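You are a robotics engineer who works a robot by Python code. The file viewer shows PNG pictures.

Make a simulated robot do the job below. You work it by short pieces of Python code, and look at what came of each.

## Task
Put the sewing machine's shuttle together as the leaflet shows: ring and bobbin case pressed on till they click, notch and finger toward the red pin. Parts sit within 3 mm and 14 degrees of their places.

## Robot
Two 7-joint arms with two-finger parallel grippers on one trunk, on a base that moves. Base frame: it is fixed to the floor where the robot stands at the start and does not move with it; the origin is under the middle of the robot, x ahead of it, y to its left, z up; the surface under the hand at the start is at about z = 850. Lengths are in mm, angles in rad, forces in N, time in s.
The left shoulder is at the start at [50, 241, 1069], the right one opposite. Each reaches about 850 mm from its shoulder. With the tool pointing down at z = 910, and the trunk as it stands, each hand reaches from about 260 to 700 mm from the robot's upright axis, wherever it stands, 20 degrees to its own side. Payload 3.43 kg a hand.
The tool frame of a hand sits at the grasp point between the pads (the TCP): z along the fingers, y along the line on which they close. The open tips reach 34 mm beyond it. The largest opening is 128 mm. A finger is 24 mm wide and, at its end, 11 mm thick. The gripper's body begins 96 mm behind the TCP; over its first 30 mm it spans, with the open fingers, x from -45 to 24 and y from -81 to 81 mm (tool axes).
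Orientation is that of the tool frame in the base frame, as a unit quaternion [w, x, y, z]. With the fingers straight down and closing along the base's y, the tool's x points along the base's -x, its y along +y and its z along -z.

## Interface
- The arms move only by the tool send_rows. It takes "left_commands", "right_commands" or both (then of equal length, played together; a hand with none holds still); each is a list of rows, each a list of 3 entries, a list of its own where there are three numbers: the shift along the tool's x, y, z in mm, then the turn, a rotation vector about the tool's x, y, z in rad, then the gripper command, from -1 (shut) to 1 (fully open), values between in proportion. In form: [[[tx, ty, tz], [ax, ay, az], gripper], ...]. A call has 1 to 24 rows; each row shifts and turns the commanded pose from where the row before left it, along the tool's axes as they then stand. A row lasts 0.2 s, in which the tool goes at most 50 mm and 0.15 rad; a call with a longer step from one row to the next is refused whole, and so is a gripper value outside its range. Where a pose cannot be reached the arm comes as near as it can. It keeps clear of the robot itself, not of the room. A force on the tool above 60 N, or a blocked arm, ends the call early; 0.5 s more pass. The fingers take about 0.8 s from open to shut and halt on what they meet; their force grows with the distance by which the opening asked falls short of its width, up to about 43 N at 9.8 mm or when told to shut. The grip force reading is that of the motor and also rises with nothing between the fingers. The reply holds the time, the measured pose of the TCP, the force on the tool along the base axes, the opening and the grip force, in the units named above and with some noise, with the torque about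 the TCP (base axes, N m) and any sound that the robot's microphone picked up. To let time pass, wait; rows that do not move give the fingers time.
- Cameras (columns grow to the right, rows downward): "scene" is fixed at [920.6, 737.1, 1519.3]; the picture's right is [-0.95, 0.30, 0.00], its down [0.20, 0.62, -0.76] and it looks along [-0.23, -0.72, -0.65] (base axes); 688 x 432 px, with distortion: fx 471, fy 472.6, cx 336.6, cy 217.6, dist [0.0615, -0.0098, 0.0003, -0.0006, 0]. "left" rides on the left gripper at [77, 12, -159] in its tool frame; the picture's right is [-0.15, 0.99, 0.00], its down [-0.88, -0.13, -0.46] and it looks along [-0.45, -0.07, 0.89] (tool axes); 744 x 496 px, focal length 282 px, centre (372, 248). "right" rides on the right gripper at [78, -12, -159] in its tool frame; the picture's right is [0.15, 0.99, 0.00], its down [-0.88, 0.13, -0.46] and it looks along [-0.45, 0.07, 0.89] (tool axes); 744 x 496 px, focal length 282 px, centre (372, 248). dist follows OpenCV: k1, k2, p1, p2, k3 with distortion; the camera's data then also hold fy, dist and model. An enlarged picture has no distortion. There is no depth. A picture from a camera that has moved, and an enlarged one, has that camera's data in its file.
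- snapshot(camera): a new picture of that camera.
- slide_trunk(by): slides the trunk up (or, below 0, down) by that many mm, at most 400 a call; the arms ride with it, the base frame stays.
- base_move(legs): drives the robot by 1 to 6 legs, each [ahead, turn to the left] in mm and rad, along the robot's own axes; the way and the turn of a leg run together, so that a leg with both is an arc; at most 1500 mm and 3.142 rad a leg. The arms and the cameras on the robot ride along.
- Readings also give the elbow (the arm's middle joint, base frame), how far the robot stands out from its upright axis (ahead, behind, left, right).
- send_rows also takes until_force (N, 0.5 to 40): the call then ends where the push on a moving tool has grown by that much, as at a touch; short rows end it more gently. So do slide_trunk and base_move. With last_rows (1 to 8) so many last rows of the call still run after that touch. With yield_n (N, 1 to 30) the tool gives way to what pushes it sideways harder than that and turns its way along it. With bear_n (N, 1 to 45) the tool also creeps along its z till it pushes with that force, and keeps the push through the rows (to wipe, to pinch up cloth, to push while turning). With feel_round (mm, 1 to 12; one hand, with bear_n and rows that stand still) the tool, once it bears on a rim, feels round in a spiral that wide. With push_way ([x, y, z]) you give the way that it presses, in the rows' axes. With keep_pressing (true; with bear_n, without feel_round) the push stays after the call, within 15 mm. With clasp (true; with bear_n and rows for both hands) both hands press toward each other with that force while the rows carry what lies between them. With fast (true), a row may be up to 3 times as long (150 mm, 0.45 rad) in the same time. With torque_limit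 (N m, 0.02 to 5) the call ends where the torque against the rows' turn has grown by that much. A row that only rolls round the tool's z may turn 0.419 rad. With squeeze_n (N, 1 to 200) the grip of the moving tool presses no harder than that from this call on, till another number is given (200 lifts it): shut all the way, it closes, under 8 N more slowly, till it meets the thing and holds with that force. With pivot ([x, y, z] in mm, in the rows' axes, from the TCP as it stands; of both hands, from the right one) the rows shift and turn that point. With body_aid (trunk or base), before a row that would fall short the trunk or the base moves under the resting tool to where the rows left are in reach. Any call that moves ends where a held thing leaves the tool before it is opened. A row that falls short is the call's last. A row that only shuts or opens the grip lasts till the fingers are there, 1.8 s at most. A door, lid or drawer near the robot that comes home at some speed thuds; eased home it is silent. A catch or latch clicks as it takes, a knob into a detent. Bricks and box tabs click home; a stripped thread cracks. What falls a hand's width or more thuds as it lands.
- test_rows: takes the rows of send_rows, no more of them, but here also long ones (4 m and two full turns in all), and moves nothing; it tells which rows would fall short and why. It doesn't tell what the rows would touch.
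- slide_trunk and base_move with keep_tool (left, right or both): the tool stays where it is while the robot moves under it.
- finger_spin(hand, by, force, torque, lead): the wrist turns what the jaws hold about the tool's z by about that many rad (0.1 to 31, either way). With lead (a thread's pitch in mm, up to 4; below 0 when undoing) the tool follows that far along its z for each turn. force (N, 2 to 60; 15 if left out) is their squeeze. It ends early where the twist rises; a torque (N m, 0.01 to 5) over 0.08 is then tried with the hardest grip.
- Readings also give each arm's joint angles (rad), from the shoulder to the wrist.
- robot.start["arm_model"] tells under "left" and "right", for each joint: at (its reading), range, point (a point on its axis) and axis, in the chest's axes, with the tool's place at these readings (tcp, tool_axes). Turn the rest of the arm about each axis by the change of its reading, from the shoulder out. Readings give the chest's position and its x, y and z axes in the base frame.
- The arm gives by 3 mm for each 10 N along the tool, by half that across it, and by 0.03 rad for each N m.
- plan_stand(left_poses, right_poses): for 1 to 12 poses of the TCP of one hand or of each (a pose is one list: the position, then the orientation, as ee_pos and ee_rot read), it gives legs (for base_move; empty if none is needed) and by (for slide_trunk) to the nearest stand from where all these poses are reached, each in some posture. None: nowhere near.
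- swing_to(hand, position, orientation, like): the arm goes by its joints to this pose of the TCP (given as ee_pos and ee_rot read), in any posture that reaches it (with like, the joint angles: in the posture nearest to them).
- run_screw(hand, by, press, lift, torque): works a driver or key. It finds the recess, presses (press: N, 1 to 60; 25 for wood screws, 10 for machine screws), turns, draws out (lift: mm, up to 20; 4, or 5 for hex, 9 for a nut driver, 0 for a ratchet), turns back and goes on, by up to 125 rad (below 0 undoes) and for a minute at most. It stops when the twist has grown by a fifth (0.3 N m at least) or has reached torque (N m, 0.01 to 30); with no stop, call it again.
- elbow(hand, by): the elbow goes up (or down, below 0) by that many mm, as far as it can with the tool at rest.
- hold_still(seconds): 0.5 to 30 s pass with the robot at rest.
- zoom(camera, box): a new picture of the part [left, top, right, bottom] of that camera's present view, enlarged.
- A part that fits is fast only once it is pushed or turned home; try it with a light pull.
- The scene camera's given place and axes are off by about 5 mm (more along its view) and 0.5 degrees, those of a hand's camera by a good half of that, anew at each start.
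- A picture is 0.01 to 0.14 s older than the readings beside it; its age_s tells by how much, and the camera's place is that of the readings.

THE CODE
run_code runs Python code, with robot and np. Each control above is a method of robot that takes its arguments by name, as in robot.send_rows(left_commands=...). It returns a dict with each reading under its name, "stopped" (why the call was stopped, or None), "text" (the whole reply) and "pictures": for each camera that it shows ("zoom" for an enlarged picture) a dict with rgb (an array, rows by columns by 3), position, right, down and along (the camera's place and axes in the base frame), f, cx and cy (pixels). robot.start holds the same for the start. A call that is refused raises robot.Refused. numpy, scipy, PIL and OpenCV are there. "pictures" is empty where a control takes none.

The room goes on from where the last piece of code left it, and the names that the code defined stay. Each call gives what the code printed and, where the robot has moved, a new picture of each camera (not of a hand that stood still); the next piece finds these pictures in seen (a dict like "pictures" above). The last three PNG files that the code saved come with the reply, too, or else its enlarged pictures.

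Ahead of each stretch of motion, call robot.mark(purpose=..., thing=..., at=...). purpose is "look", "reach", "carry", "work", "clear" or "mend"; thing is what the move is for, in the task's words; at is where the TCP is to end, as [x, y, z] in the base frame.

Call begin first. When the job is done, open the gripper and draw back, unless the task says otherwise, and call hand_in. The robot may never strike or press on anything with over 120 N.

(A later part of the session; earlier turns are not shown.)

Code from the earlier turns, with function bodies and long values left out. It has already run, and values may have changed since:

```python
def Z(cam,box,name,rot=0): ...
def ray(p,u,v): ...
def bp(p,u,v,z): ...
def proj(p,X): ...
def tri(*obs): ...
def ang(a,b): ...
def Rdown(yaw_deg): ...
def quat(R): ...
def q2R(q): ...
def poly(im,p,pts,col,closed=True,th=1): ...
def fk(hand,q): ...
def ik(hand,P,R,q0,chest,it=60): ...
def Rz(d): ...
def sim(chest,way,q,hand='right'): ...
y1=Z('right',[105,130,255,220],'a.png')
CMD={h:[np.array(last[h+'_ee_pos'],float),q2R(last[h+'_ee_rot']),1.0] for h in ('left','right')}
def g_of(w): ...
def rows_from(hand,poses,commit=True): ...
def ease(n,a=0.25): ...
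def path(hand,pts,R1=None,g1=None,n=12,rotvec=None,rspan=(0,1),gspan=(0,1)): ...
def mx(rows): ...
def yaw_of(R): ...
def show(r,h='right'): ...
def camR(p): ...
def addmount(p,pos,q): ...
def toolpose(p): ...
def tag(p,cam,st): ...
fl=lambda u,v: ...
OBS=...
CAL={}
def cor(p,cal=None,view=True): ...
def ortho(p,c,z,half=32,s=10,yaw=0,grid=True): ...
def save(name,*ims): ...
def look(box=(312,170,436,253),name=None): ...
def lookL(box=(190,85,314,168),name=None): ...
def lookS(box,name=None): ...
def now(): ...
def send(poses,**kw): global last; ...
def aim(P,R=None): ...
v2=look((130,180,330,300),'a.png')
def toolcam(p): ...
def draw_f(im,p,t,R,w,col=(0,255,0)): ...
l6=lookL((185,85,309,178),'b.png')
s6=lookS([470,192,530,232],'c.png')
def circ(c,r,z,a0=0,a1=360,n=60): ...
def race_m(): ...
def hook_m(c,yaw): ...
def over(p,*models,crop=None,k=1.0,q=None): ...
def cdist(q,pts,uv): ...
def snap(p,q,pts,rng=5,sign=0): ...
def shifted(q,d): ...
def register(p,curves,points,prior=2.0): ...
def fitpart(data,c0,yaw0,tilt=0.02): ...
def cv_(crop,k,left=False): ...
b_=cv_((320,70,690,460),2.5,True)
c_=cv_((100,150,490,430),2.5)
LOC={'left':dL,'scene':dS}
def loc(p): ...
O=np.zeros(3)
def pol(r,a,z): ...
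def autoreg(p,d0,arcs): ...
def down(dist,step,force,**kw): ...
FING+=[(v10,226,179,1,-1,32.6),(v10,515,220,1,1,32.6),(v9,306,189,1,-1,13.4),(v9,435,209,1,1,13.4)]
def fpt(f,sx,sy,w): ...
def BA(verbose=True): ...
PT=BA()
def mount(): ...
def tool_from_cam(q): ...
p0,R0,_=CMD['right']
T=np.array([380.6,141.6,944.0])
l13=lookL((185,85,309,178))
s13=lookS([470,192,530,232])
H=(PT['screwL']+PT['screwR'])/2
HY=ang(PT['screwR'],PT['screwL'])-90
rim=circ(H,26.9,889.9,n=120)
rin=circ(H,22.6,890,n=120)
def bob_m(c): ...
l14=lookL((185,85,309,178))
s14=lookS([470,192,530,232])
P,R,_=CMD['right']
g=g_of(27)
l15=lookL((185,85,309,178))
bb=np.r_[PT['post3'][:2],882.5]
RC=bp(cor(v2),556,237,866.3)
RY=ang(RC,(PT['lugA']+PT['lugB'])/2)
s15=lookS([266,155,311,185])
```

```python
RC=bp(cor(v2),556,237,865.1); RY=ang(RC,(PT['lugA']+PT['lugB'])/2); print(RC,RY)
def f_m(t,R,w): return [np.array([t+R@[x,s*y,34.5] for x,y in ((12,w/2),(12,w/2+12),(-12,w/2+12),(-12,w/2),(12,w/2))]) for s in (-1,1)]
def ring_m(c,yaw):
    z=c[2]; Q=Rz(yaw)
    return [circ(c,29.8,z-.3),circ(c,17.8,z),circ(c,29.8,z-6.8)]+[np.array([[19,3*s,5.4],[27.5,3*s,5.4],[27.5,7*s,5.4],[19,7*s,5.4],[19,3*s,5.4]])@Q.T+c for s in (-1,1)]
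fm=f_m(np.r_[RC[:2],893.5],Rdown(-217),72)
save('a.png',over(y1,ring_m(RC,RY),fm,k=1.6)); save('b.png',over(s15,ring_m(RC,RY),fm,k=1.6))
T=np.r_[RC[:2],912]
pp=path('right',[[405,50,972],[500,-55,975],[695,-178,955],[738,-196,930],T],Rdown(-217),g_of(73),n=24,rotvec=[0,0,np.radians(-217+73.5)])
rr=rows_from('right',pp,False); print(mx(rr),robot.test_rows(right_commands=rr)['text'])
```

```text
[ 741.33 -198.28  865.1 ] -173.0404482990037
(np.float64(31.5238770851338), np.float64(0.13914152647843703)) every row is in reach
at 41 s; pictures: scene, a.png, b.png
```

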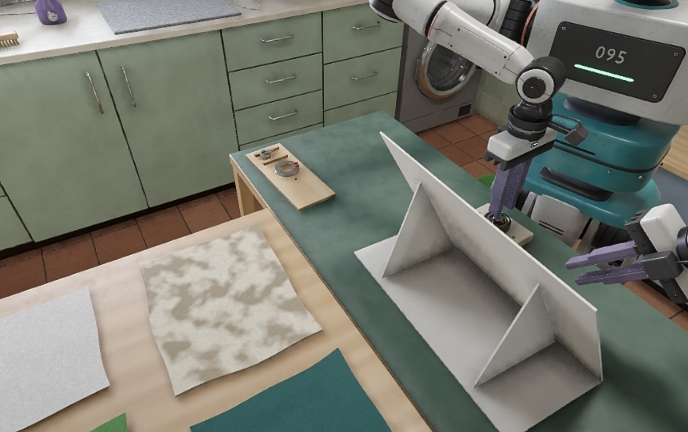

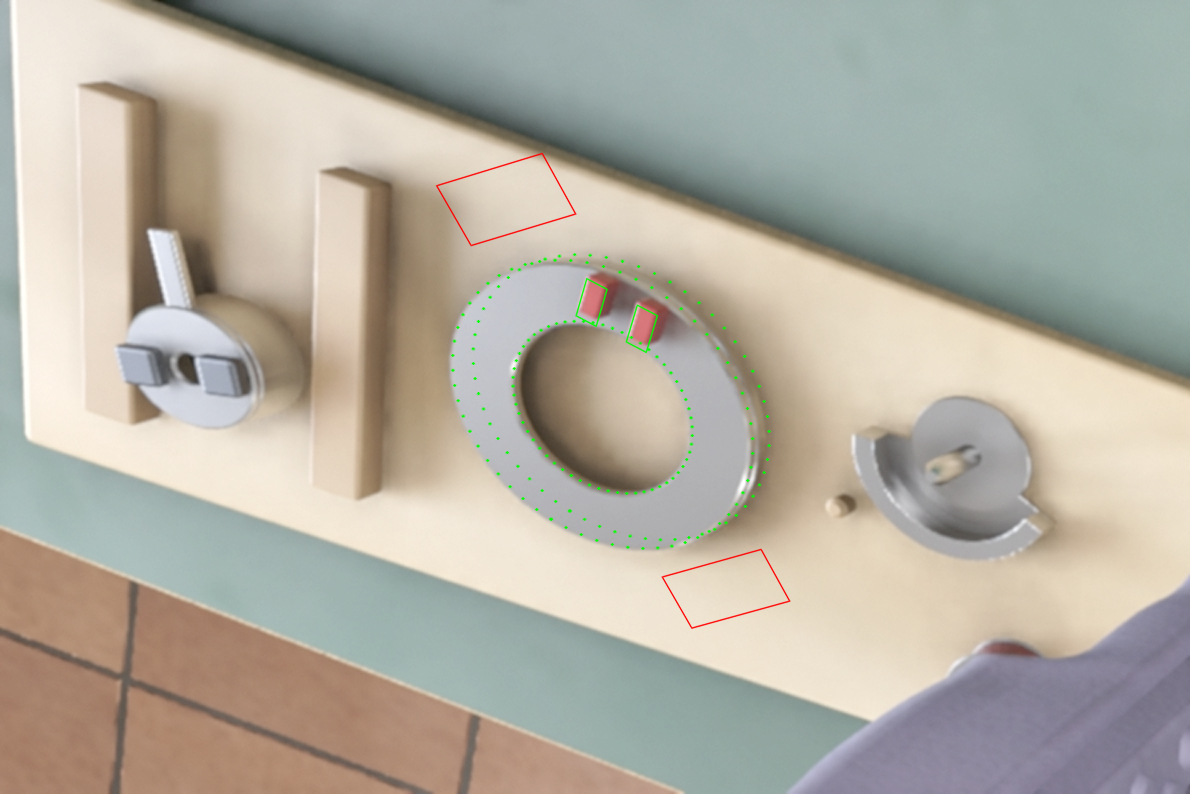

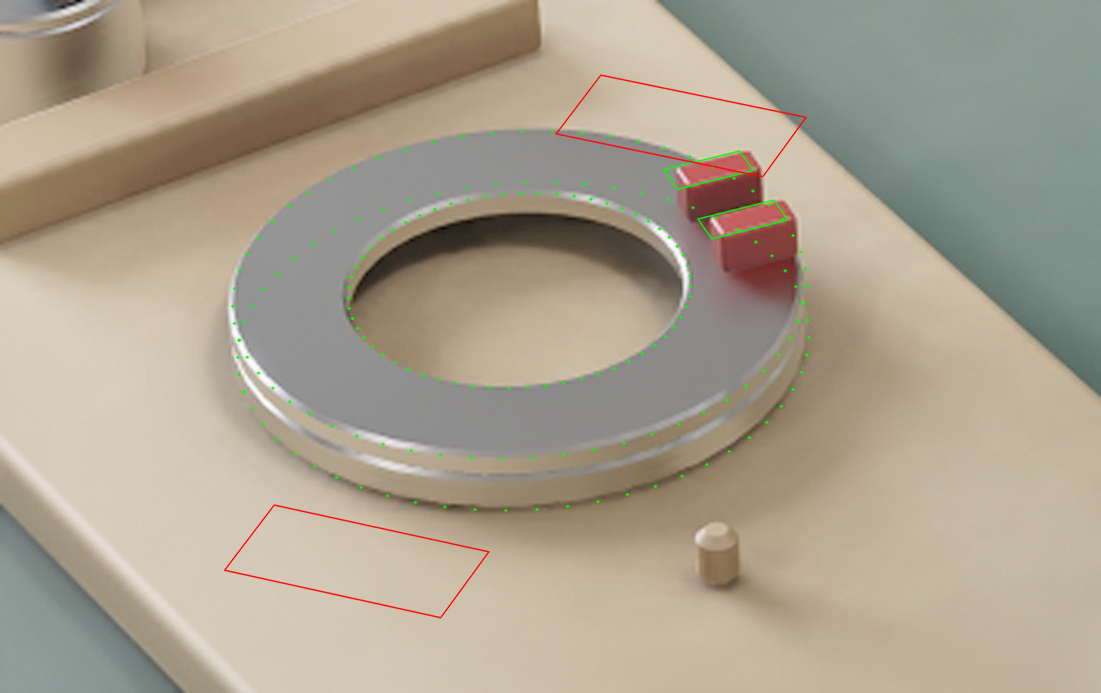

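```python
def ring_m(c,yaw):
    z=c[2]; Q=Rz(yaw)
    return [circ(c,29.8,z-.3),circ(c,18,z),circ(c,29.7,z-6.7)]+[np.array([[20.2,3*s,5.3],[28.4,3*s,5.3],[28.4,7*s,5.3],[20.2,7*s,5.3],[20.2,3*s,5.3]])@Q.T+c for s in (-1,1)]
robot.mark(purpose="reach",thing="ring",at=T.tolist())
send(pp)
v16=look((306,165,441,255)); s16=lookS([262,150,317,186])
save('a.png',over(v16,ring_m(RC,RY),k=1.6)); save('b.png',s16['rgb'])
v16b=look((330,100,510,220),'c.png')
for n in ('case','ftip','padA','padB'): print(n,proj(cor(v16b),PT[n]))
```

```text
stopped None pos [742.3, -198.5, 913.8] cmd [ 741.33 -198.28  912.  ] yaw 142.8 z [    1.9     -0.64 -1000.  ] F [0.5, 0.0, 0.1] T [-0.02, 0.0, 0.03] w 72.7 gf 0.2 q [1.927, 1.223, -2.131, 1.368, -1.408, 1.374, 1.264]
  > right joints allow a turn about the tool's z of: [1.745, -4.189]
  cam-derived [ 744.15 -196.65  913.72] yaw 142.83 [   4.03    0.5  -999.99]
case [[442.53  83.81]]
ftip [[569.7  182.98]]
padA [[474.72  45.52]]
padB [[412.98 139.32]]
at 46 s; pictures: scene, right, a.png, b.png, c.png
```

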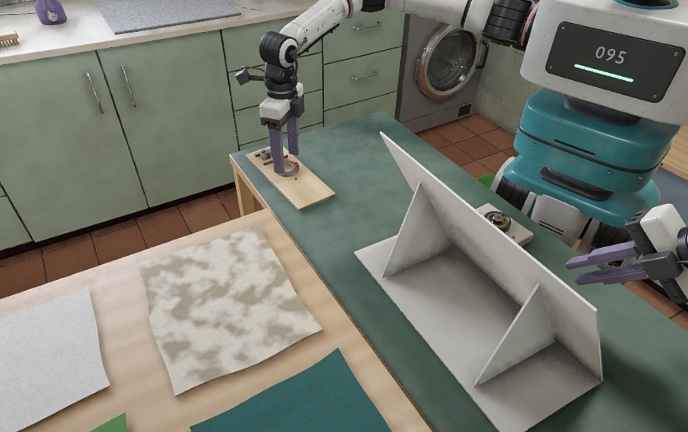

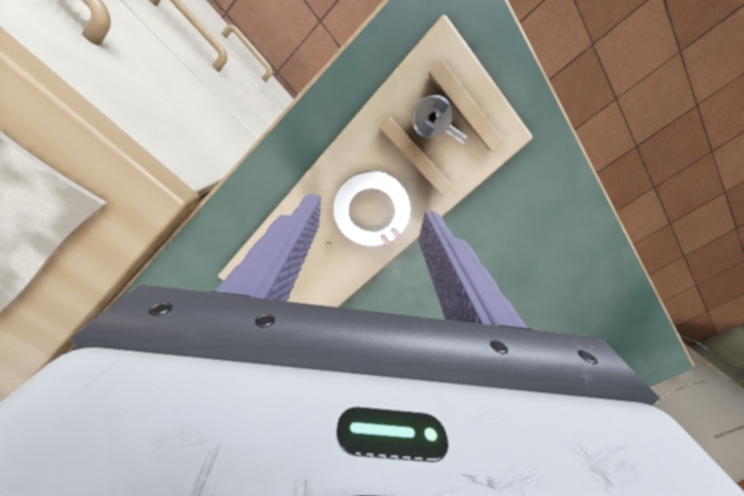

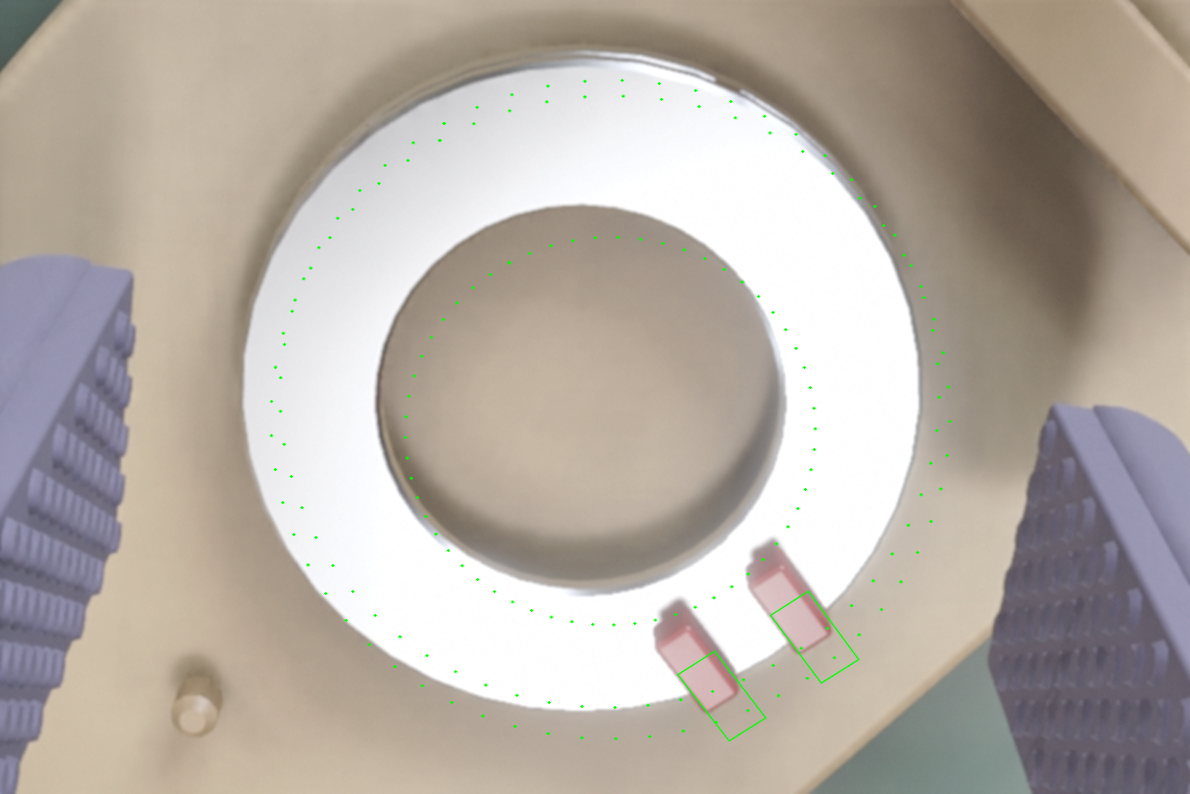

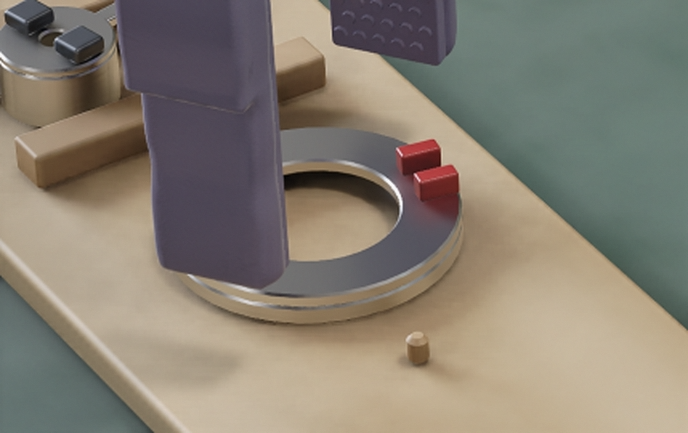

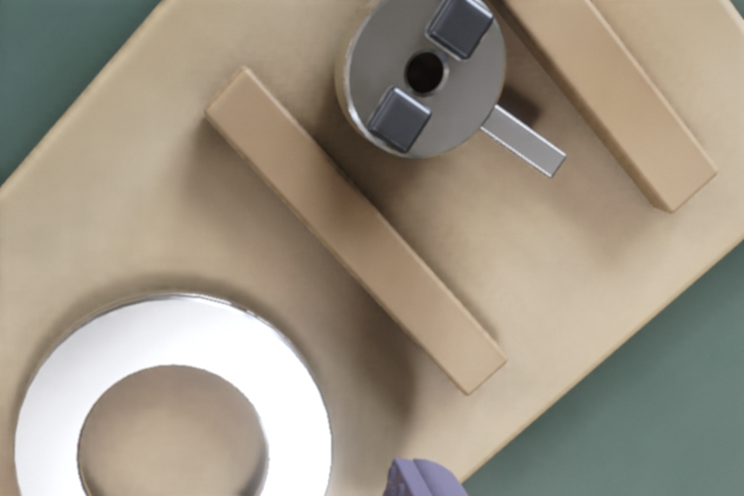

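```python
v16c=look((380,78,504,161),'a.png')
k_=cv_((0,0,0,0),1.6)
OBS['case'].append((v16b,425,73)); OBS['ftip'].append((v16b,558,167)); OBS['padB'].append((v16b,399,120))
OBS['lugA'].append((v16,*k_(790,607))); OBS['lugB'].append((v16,*k_(696,665))); OBS['peg'].append((v16,*k_(193,717)))
FING+=[(v16,*k_(133,272),1,-1,72.7),(v16,*k_(1051,405),1,1,72.7)]
PT=BA(False); print(CAL['right'],CAL['fing'],CAL[('right',v16['st'])]); print({n:PT[n] for n in ('case','ftip','padA','padB','lugA','lugB','post3','screwL')})
q=cor(v16); zr=(PT['lugA'][2]+PT['lugB'][2])/2-5.3
c0=bp(q,*k_(581,395),zr)
o=snap(v16,q,circ(c0,29.7,zr-.3,50,230,14),4); i_=snap(v16,q,circ(c0,17.9,zr,-100,30,10),4)
x=fitpart([(q,[(circ(O,29.7,-.3,n=120),o),(circ(O,17.8,0,n=120),i_)],[([24.3,5,5.3],k_(790,607)),([24.3,-5,5.3],k_(696,665))]),
 (cor(s15),[(circ(O,29.7,-.3,n=120),snap(s15,cor(s15),circ(c0,29.7,zr-.3,220,340,10),4))],[])],c0,-173,tilt=1e-4)
RC=x[:3]; RY=x[3]
t,R=tool_from_cam(q); print(t,yaw_of(R),R.T@(RC-t))
save('b.png',over(v16,ring_m(RC,RY),k=1.6)); save('c.png',over(s16,ring_m(RC,RY),f_m(t,R,74.7),k=1.6))
```

```text
[-1.27  3.08  2.22  1.46  2.81 -0.11] [-0.45  1.03  0.52 -0.07] [-1.64 -0.86  0.71 -0.43  1.39  0.59]
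{'case': array([ 781.61, -264.37,  872.64]), 'ftip': array([ 758.4 , -277.57,  871.38]), 'padA': array([ 785.16, -270.57,  876.1 ]), 'padB': array([ 777.65, -257.39,  875.58]), 'lugA': array([ 718.57, -206.21,  870.05]), 'lugB': array([ 717.47, -196.23,  869.99]), 'post3': array([381.54, 143.57, 900.4 ]), 'screwL': array([369.12, 187.21, 876.12])}
part [ 742.88 -198.27  865.18] yaw -172.6 tilt deg [0. 0.] off [ 361.1 -342.5] rms 1.37
[ 742.27 -197.61  914.51] 142.86509915686923 [ 0.78  0.23 49.32]
at 46 s; pictures: a.png, b.png, c.png
```

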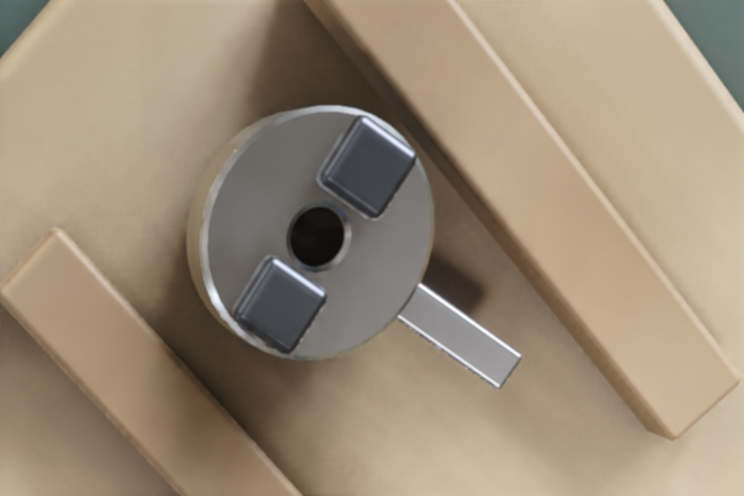

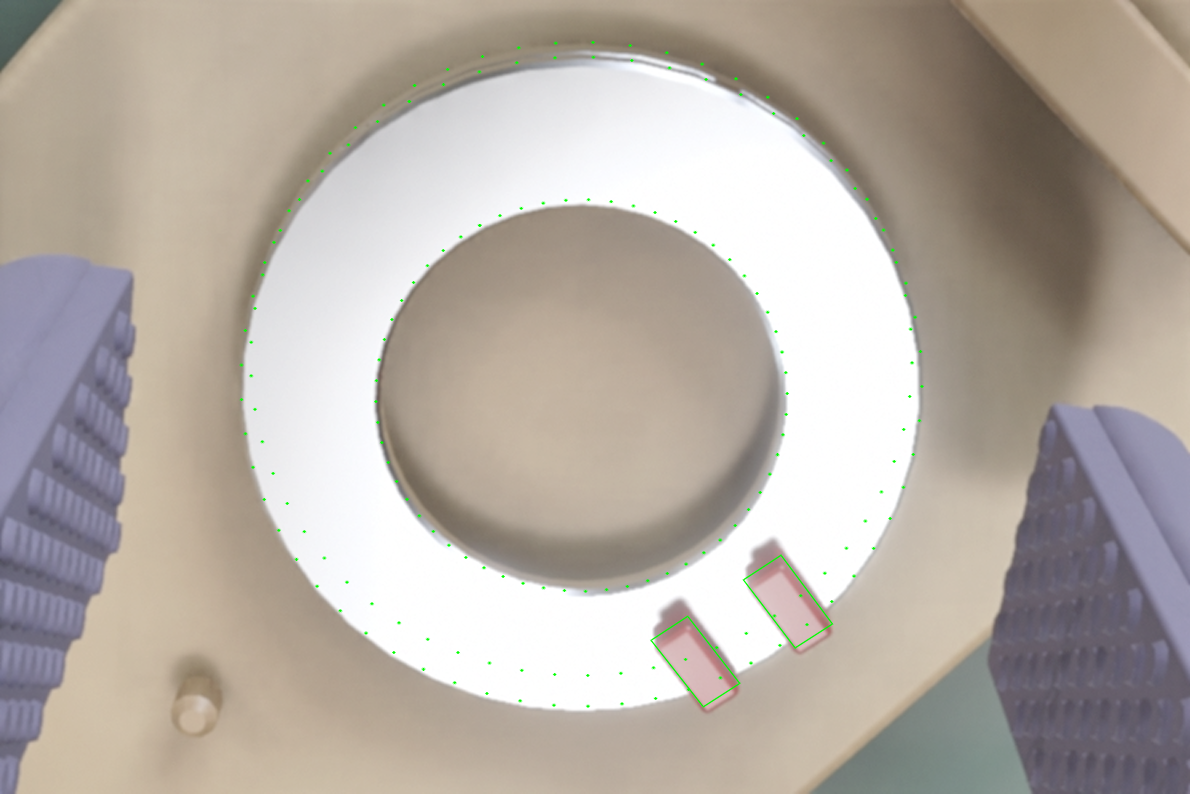

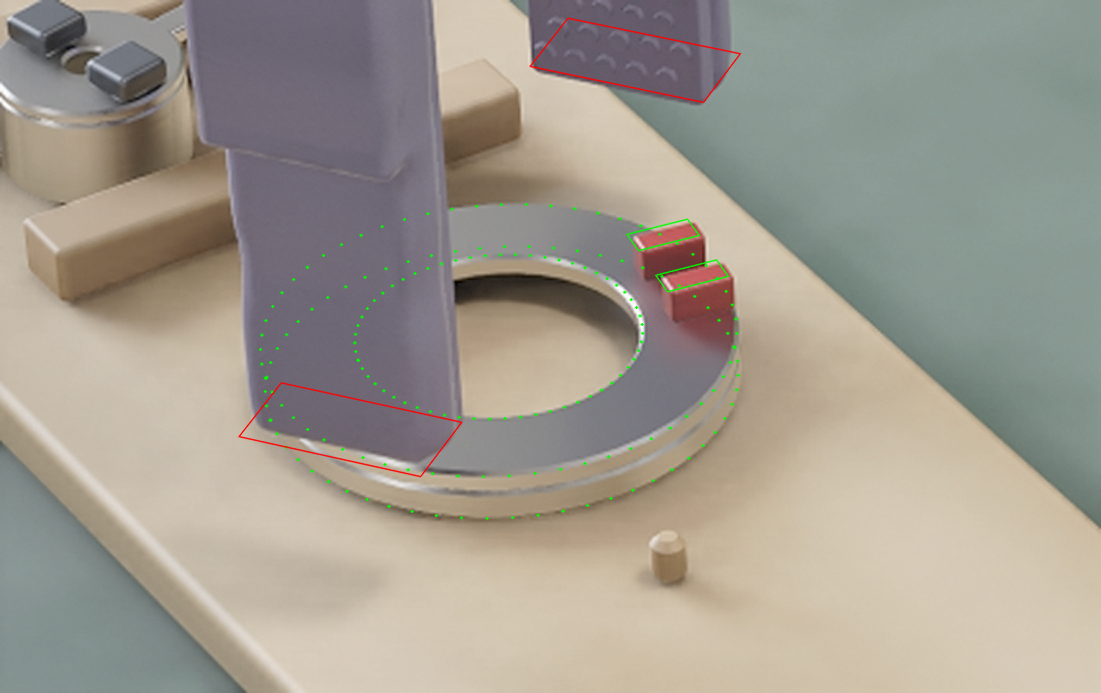

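```python
robot.mark(purpose="reach",thing="ring",at=[742.8,-198.3,894])
P=CMD['right'][0]+[0.4,-0.6,-19.8]
send(path('right',[P],None,g_of(68),n=5))
v17=look((300,170,444,266)); s17=lookS([262,150,317,186],'b.png')
tc=toolcam(v17); 
def tool_model(m,flip=np.diag([-1.,1,-1])): return [pts@flip for pts in m]
save('a.png',over(v17,tool_model(ring_m(np.array([0,0,-28.7]),RY+217)),k=1.6,q=tc))
```

```text
stopped None pos [742.1, -198.2, 894.2] cmd [ 741.73 -198.88  892.2 ] yaw 142.9 z [    1.9     -0.64 -1000.  ] F [0.6, 0.0, -0.1] T [-0.02, 0.0, 0.02] w 68.4 gf 0.1 q [1.878, 1.216, -2.136, 1.356, -1.405, 1.325, 1.257]
  > right joints allow a turn about the tool's z of: [1.745, -4.189]
  cam-derived [ 743.06 -196.66  894.98] yaw 142.82 [    1.57     0.37 -1000.  ]
at 47 s; pictures: scene, right, b.png, a.png
```

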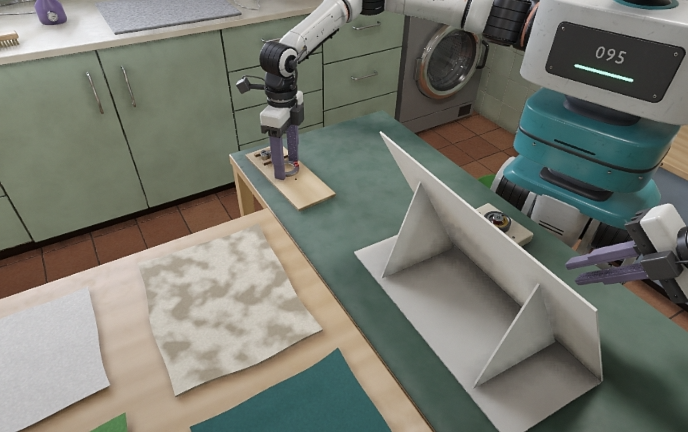

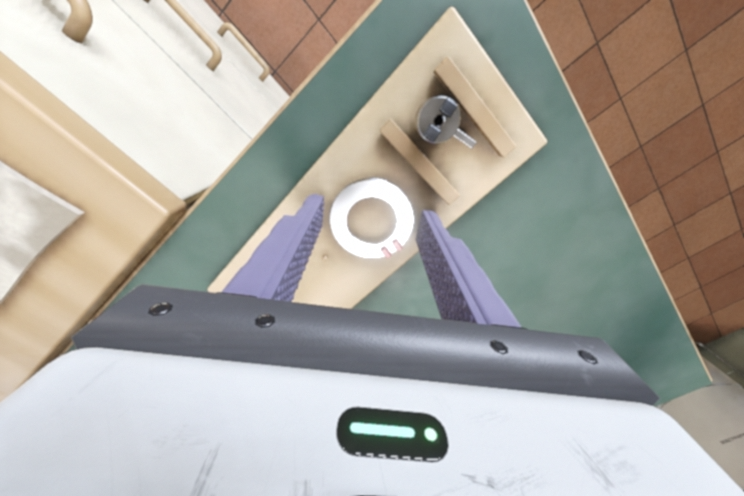

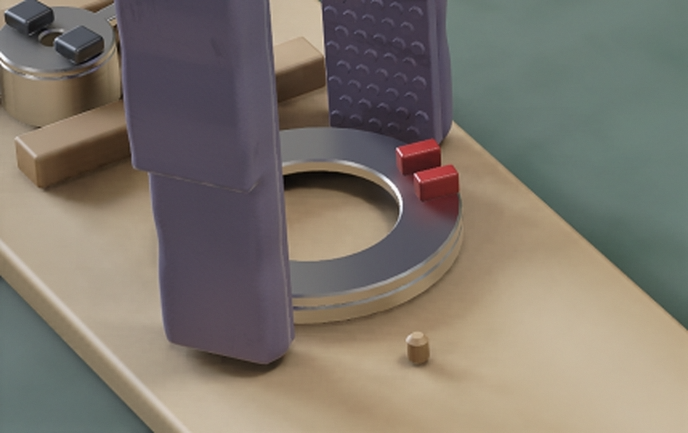

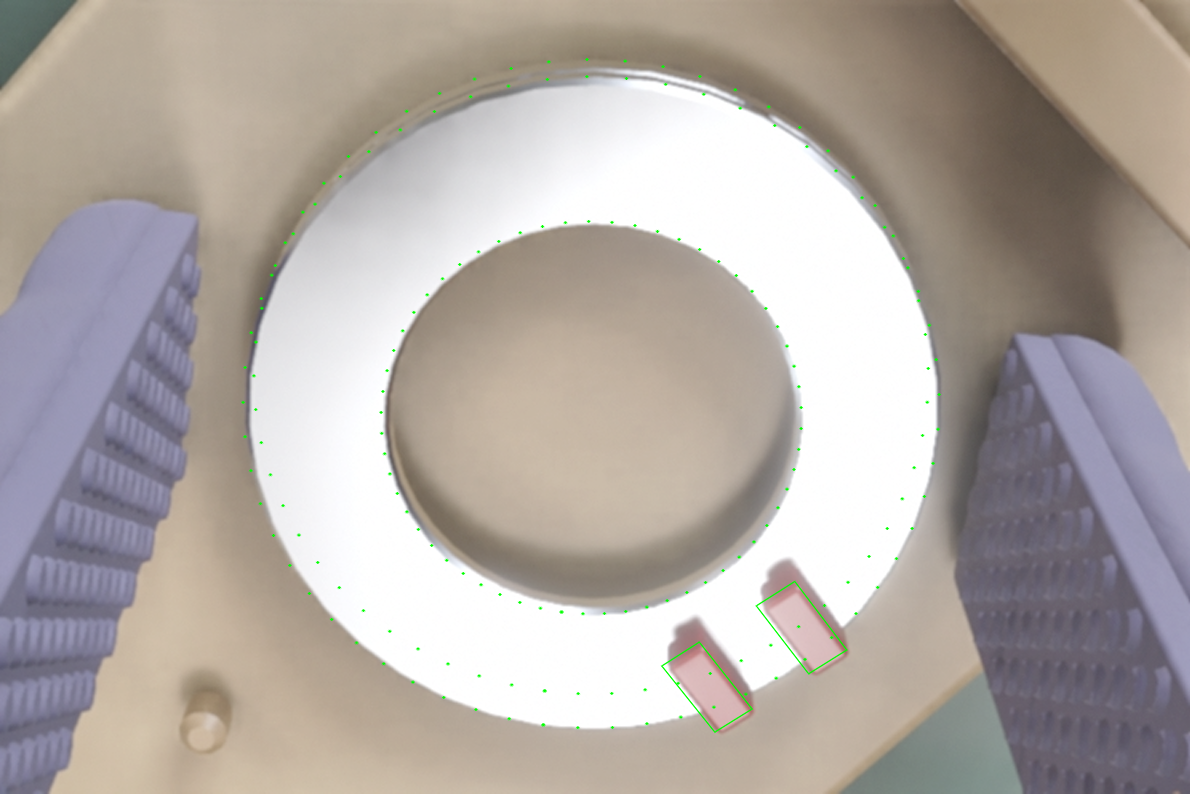

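```python
P,R,g=CMD['right']; P=P+[0,0,-0.5]
send([(P,R,g_of(60)),(P,R,-1),(P,R,-1)],squeeze_n=40)
v18=look((300,170,444,266)); s18=lookS([262,150,317,186],'b.png')
save('a.png',over(v18,tool_model(ring_m(np.array([0,0,-28.7]),RY+217)),k=1.6,q=toolcam(v18)))
```

```text
stopped None pos [742.8, -198.8, 893.7] cmd [ 741.73 -198.88  891.7 ] yaw 142.9 z [    1.9     -0.64 -1000.  ] F [1.1, -0.8, -0.3] T [-0.05, 0.03, -0.01] w 58.6 gf 43.4 q [1.876, 1.216, -2.136, 1.356, -1.407, 1.323, 1.257]
  > right joints allow a turn about the tool's z of: [1.745, -4.189]
  cam-derived [ 743.35 -196.65  892.89] yaw 142.93 [    2.58    -0.09 -1000.  ]
at 49 s; pictures: scene, right, b.png, a.png
```

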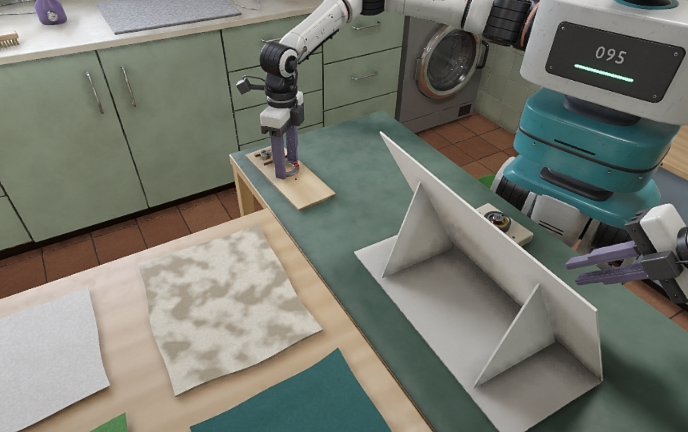

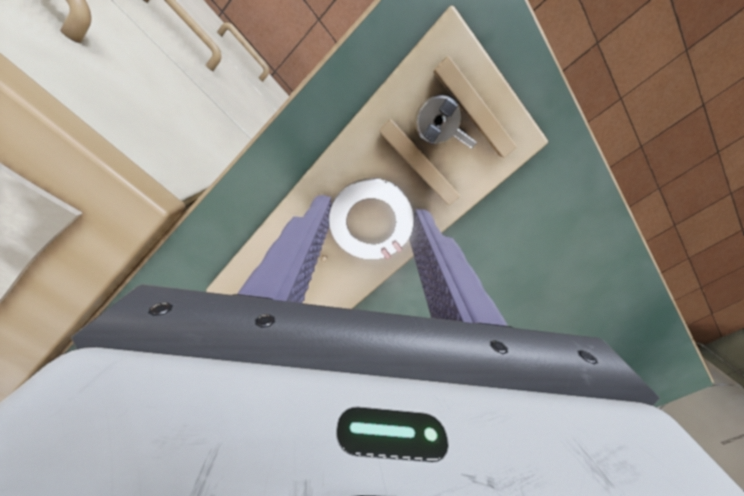

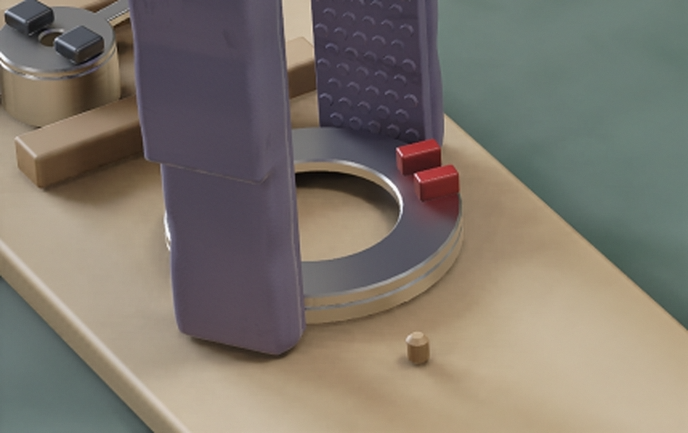

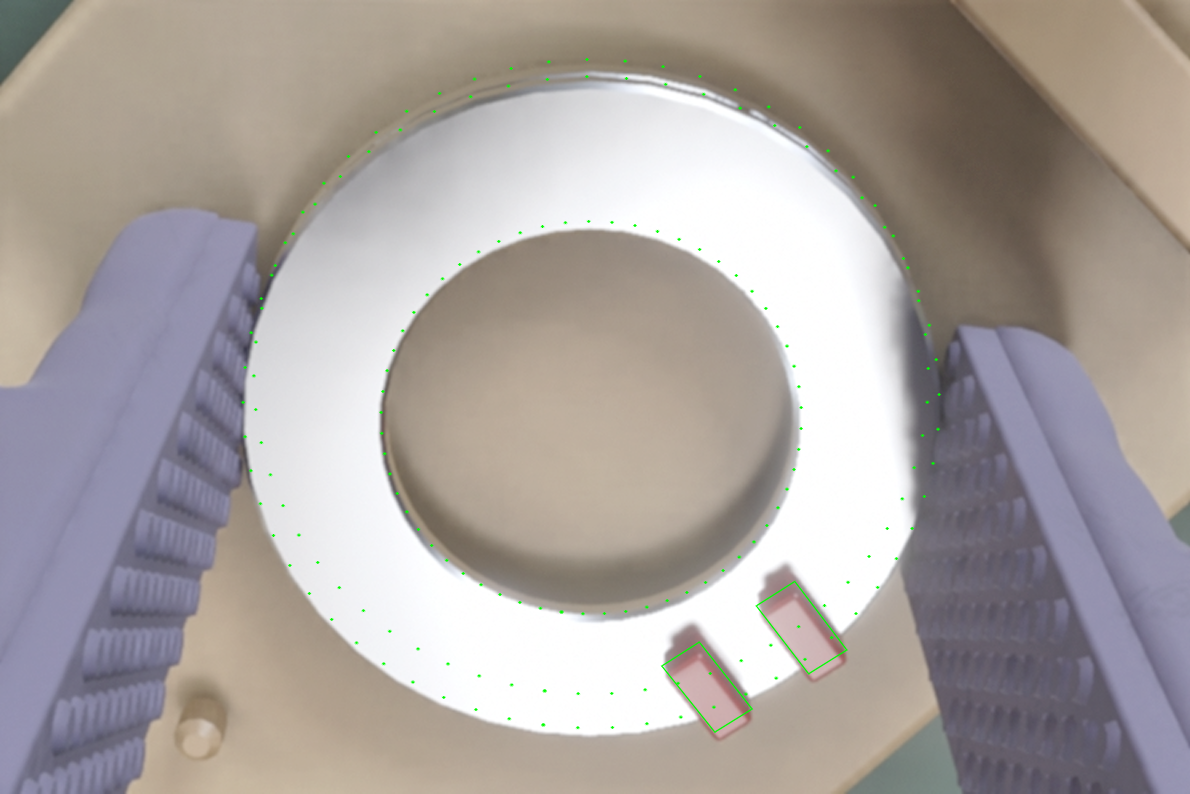

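```python
def relocal():
    global H,HY,rim,rin
    H=(PT['screwL']+PT['screwR'])/2; HY=ang(PT['screwR'],PT['screwL'])-90; print(H,HY)
    rim=circ(H,26.9,889.9,n=120); rin=circ(H,22.6,890,n=120)
    LOC['left']=register(l6,[(rim,[b_(*x) for x in [(207,490),(260,556),(400,581),(600,545),(760,466),(860,370),(891,290)]]),(rin,[b_(*x) for x in [(258,455),(832,305),(790,243),(300,378)]])],[(PT['pin'],b_(72,453)),(PT['screwL'],b_(510,854))],prior=.5)
    LOC['scene']=register(s6,[(rim,[c_(*x) for x in [(186,280),(230,203),(275,177),(800,253),(880,335),(915,430),(880,523),(780,586),(640,602)]]),(rin,[c_(*x) for x in [(238,310),(262,255),(857,420),(800,295)]])],[(PT['screwR'],c_(61,187))],prior=.5)
relocal()
p0,R0,_=CMD['right']; T=np.array([381.0,141.8,930.0]); dy=HY-RY; R1=Rz(dy)@R0
robot.mark(purpose="carry",thing="ring",at=T.tolist())
r=send(path('right',[p0+[0,0,28]],None,None,n=4))
if not r['stopped'] and r['right_gripper_width']>55:
    pp=path('right',[[715,-185,948],[500,-58,968],[402,45,968],[382,132,958],[381,141.8,946],T],None,None,n=24)
    w=np.r_[.4,.85,np.ones(20),.75,.3]; a=np.cumsum(w)/w.sum()*dy
    send([(p,Rz(ai)@R0,g) for (p,_,g),ai in zip(pp,a)])
v19=look((300,170,444,266)); l19=lookL((185,85,309,178)); s19=lookS([470,192,530,232])
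rc=np.r_[H[:2],902]
save('a.png',over(v19,tool_model(ring_m(np.array([0,0,-28.7]),RY+217)),k=1.6,q=toolcam(v19)))
save('b.png',over(l19,race_m(),ring_m(rc,HY),k=2.5,crop=(320,70,690,460),q=loc(l19)))
save('c.png',over(s19,race_m(),ring_m(rc,HY),k=2.5,crop=(120,130,540,430),q=loc(s19)))
```

```text
[382.   143.94 876.12] 16.575065693844266
left shift [-0.21  0.42  0.2 ] rms 0.89
scene shift [-0.01  0.42  0.07] rms 1.16
stopped None pos [743.1, -198.0, 921.6] cmd [ 741.73 -198.88  919.7 ] yaw 142.9 z [    1.9     -0.64 -1000.  ] F [0.3, -0.5, -0.4] T [0.06, -0.01, 0.02] w 58.6 gf 42.8 q [1.929, 1.227, -2.108, 1.365, -1.414, 1.398, 1.26]
  > right joints allow a turn about the tool's z of: [1.745, -4.189]
  cam-derived [ 744.36 -197.76  921.32] yaw 142.87 [   3.04   -1.18 -999.99]
stopped None pos [382.6, 142.4, 930.8] cmd [381.  141.8 930. ] yaw -28.1 z [    1.94    -0.49 -1000.  ] F [-0.6, 0.0, -0.7] T [0.03, 0.02, 0.02] w 58.6 gf 43.6 q [1.833, 0.368, -1.836, 2.115, -1.445, 1.304, -0.433]
  > right joints allow a turn about the tool's z of: [3.491, -2.443]
  cam-derived [382.1  142.76 930.27] yaw -28.15 [    1.34     0.12 -1000.  ]
at 55 s; pictures: scene, right, a.png, b.png, c.png
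```

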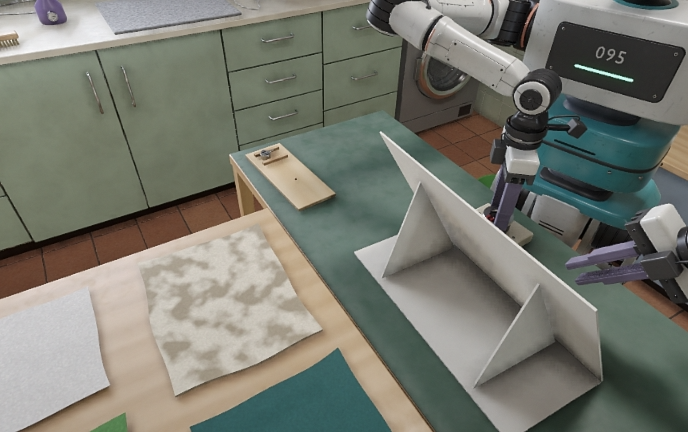

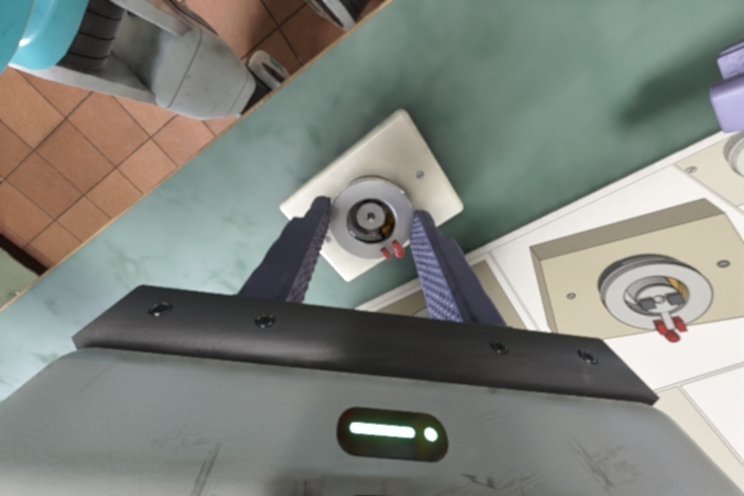

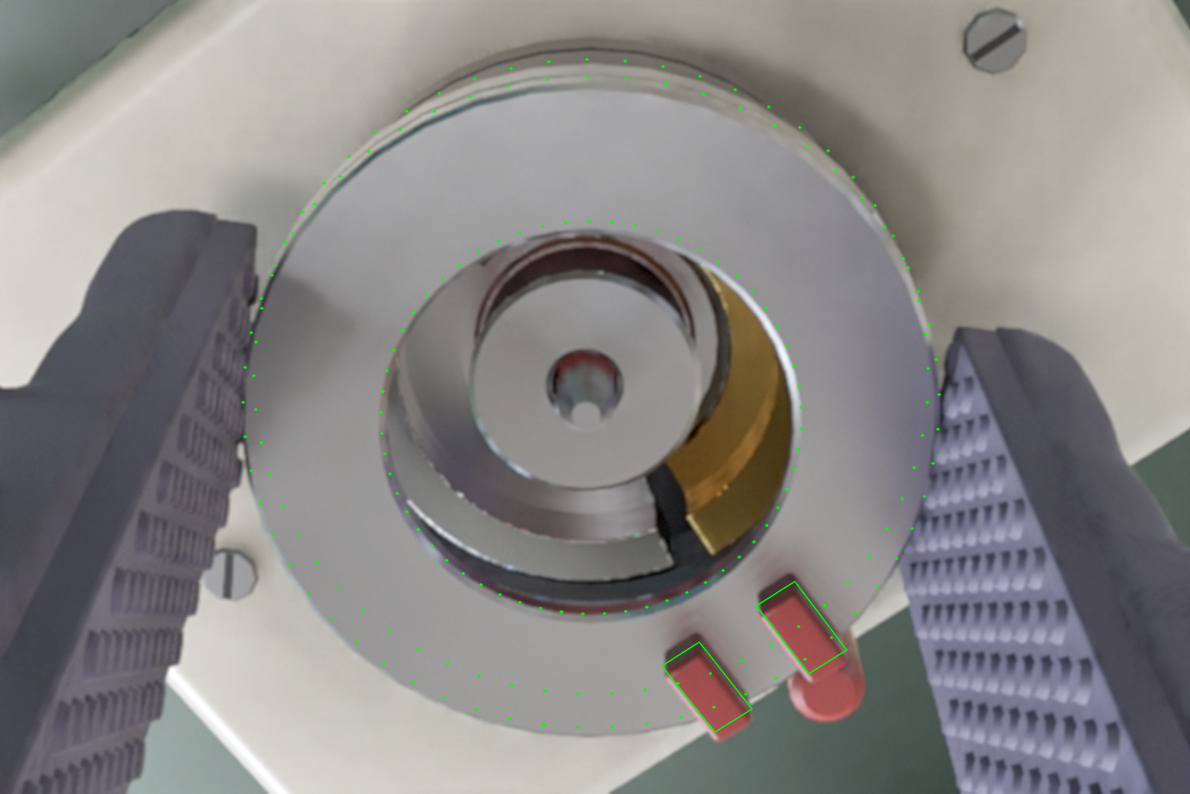

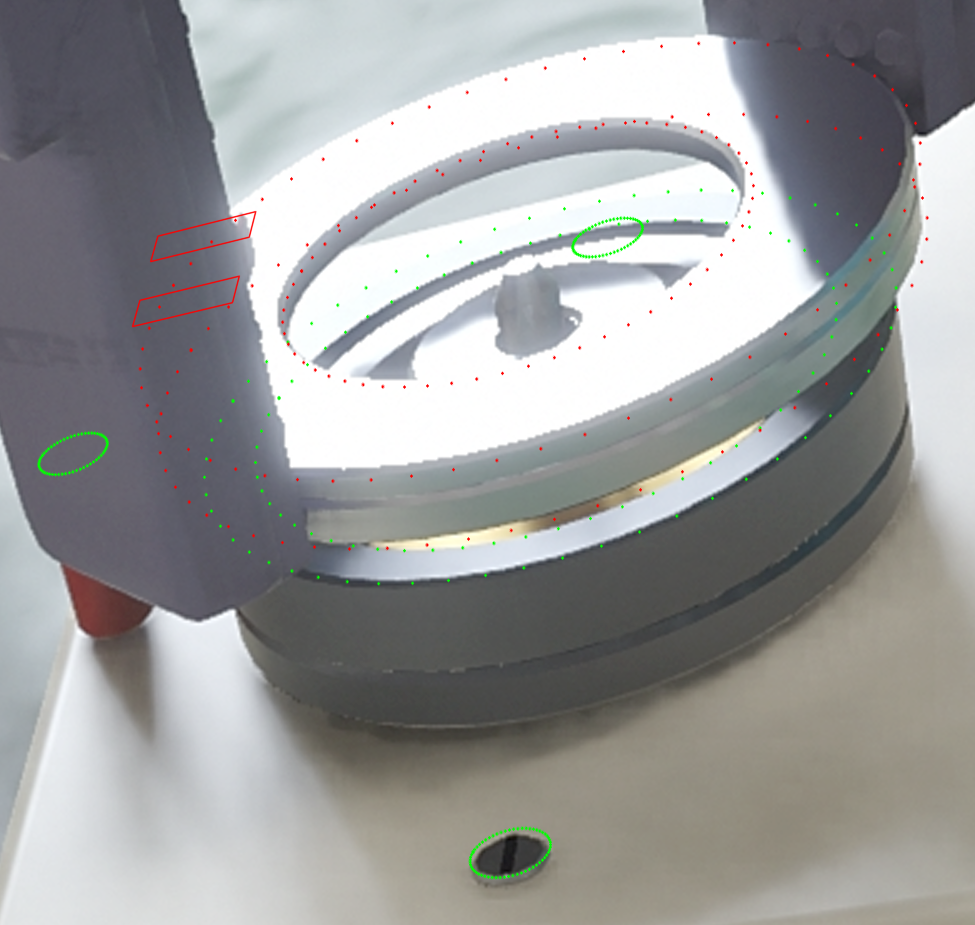

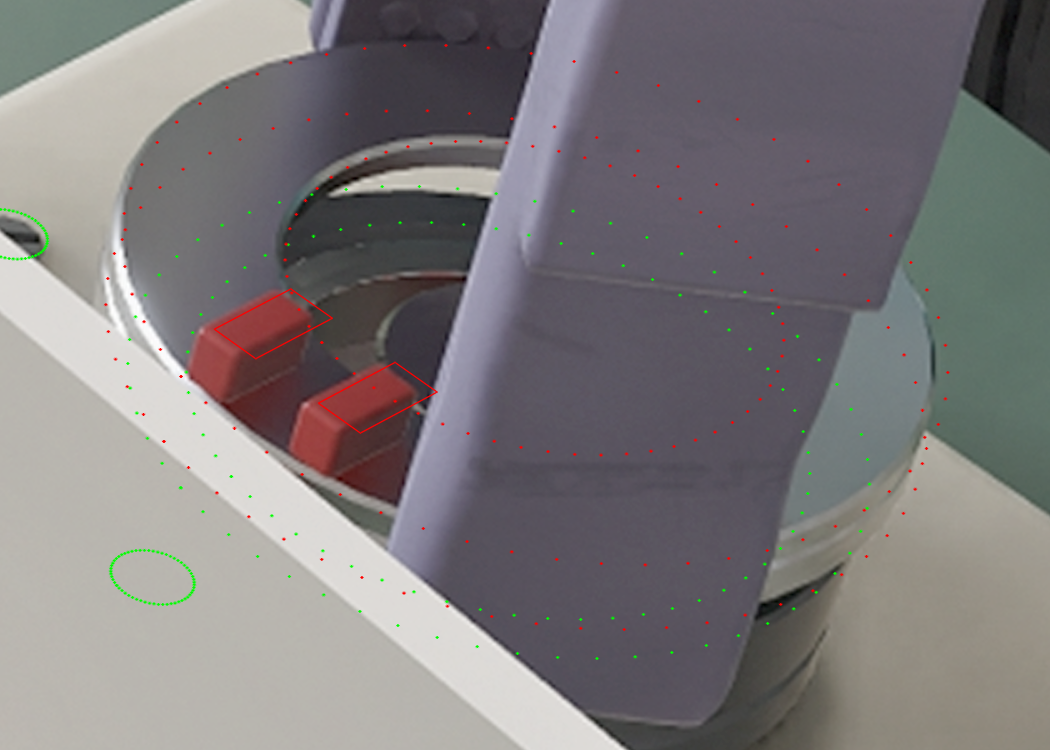

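```python
d_=cv_((120,130,540,430),2.5)
dR=register(v19,[],[(PT['screwL'],k_(995,41)),(PT['screwR'],k_(228,575)),(PT['post3'],k_(586,413)),(PT['pin'],k_(826,692))],prior=0.8)
q=shifted(cor(v19),dR)
ro=circ(O,29.65,-.3,n=120); ri=circ(O,17.9,0,n=120); rb=circ(O,29.6,-6.8,n=120)
data=[(q,[(ro,[k_(*p) for p in [(600,736),(400,679),(275,550),(900,570),(938,400),(245,430),(590,86)]]),(ri,[k_(*p) for p in [(590,229),(800,420),(380,425),(595,620)]])],[([24.5,5,5.0],k_(803,636)),([24.5,-5,5.0],k_(708,696))]),
(loc(l19),[(ro,[b_(*p) for p in [(300,163),(450,87),(650,38),(850,55),(912,150)]]),(ri,[b_(*p) for p in [(278,318),(400,189),(620,119),(745,180),(370,379)]]),(rb,[b_(*p) for p in [(350,541),(550,519),(750,432),(880,320)]])],[]),
(loc(s19),[(ro,[d_(*p) for p in [(115,220),(180,104),(330,46),(500,47),(934,365),(908,270)]]),(ri,[d_(*p) for p in [(279,245),(350,158),(480,135)]])],[([24.5,-5,5.0],d_(255,322)),([24.5,5,5.0],d_(359,395))])]
x=fitpart(data,rc,HY)
for i in range(3): fitpart(data[:i]+data[i+1:],rc,HY)
```

```text
right shift [ 0.17  1.05 -0.09] rms 0.68
part [382.65 143.67 902.33] yaw 15.9 tilt deg [-0.54 -0.17] off [ 0.65 -0.27] rms 1.19
part [382.56 143.46 902.17] yaw 15.5 tilt deg [-0.65 -0.04] off [ 0.56 -0.48] rms 0.92
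part [382.72 143.69 902.37] yaw 15.9 tilt deg [-0.4   0.03] off [ 0.71 -0.24] rms 0.97
part [382.57 143.7  902.42] yaw 16.1 tilt deg [-0.35 -0.43] off [ 0.56 -0.23] rms 1.24
at 55 s; pictures: none, as the robot has not moved
```

```python
P,R,g=CMD['right']; P1=P+[-0.65,0.3,-1.5]; R1=Rz(0.6)@R
robot.mark(purpose="carry",thing="ring",at=[381.5,143,921])
poses=[(P1+[0,0,-0.9*i],R1,g) for i in range(12)]
r=send(poses,until_force=5)
v20=look((300,170,444,266)); l20=lookL((185,85,309,178)); s20=lookS([470,192,530,232])
rc=np.r_[H[:2],893]
save('a.png',over(v20,tool_model(ring_m(np.array([0,0,-28.7]),RY+217)),k=1.6,q=toolcam(v20)))
save('b.png',over(l20,race_m(),ring_m(rc,HY),k=2.5,crop=(320,70,690,460),q=loc(l20)))
save('c.png',over(s20,race_m(),ring_m(rc,HY),k=2.5,crop=(120,130,540,430),q=loc(s20)))
```

```text
stopped stopped in row 12 (right hand): the force on the tool changed by as much as was asked; the commanded pose now lies on the row's line, as far along as the tool got pos [381.3, 142.2, 921.6] cmd [380.35 142.1  918.6 ] yaw -27.5 z [    1.47    -2.42 -1000.  ] F [-0.5, 0.0, -0.8] T [-0.02, 0.04, -0.02] w 58.6 gf 43.2 q [1.813, 0.361, -1.85, 2.114, -1.47, 1.293, -0.435]
  > right joints allow a turn about the tool's z of: [3.491, -2.443]
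  > heard: snap
  > stopped in row 12 (right hand): the force on the tool changed by as much as was asked; the commanded pose now lies on the row's line, as far along as the tool got
  cam-derived [381.38 142.71 921.77] yaw -27.55 [   -0.52    -1.25 -1000.  ]
at 58 s; pictures: scene, right, a.png, b.png, c.png
```

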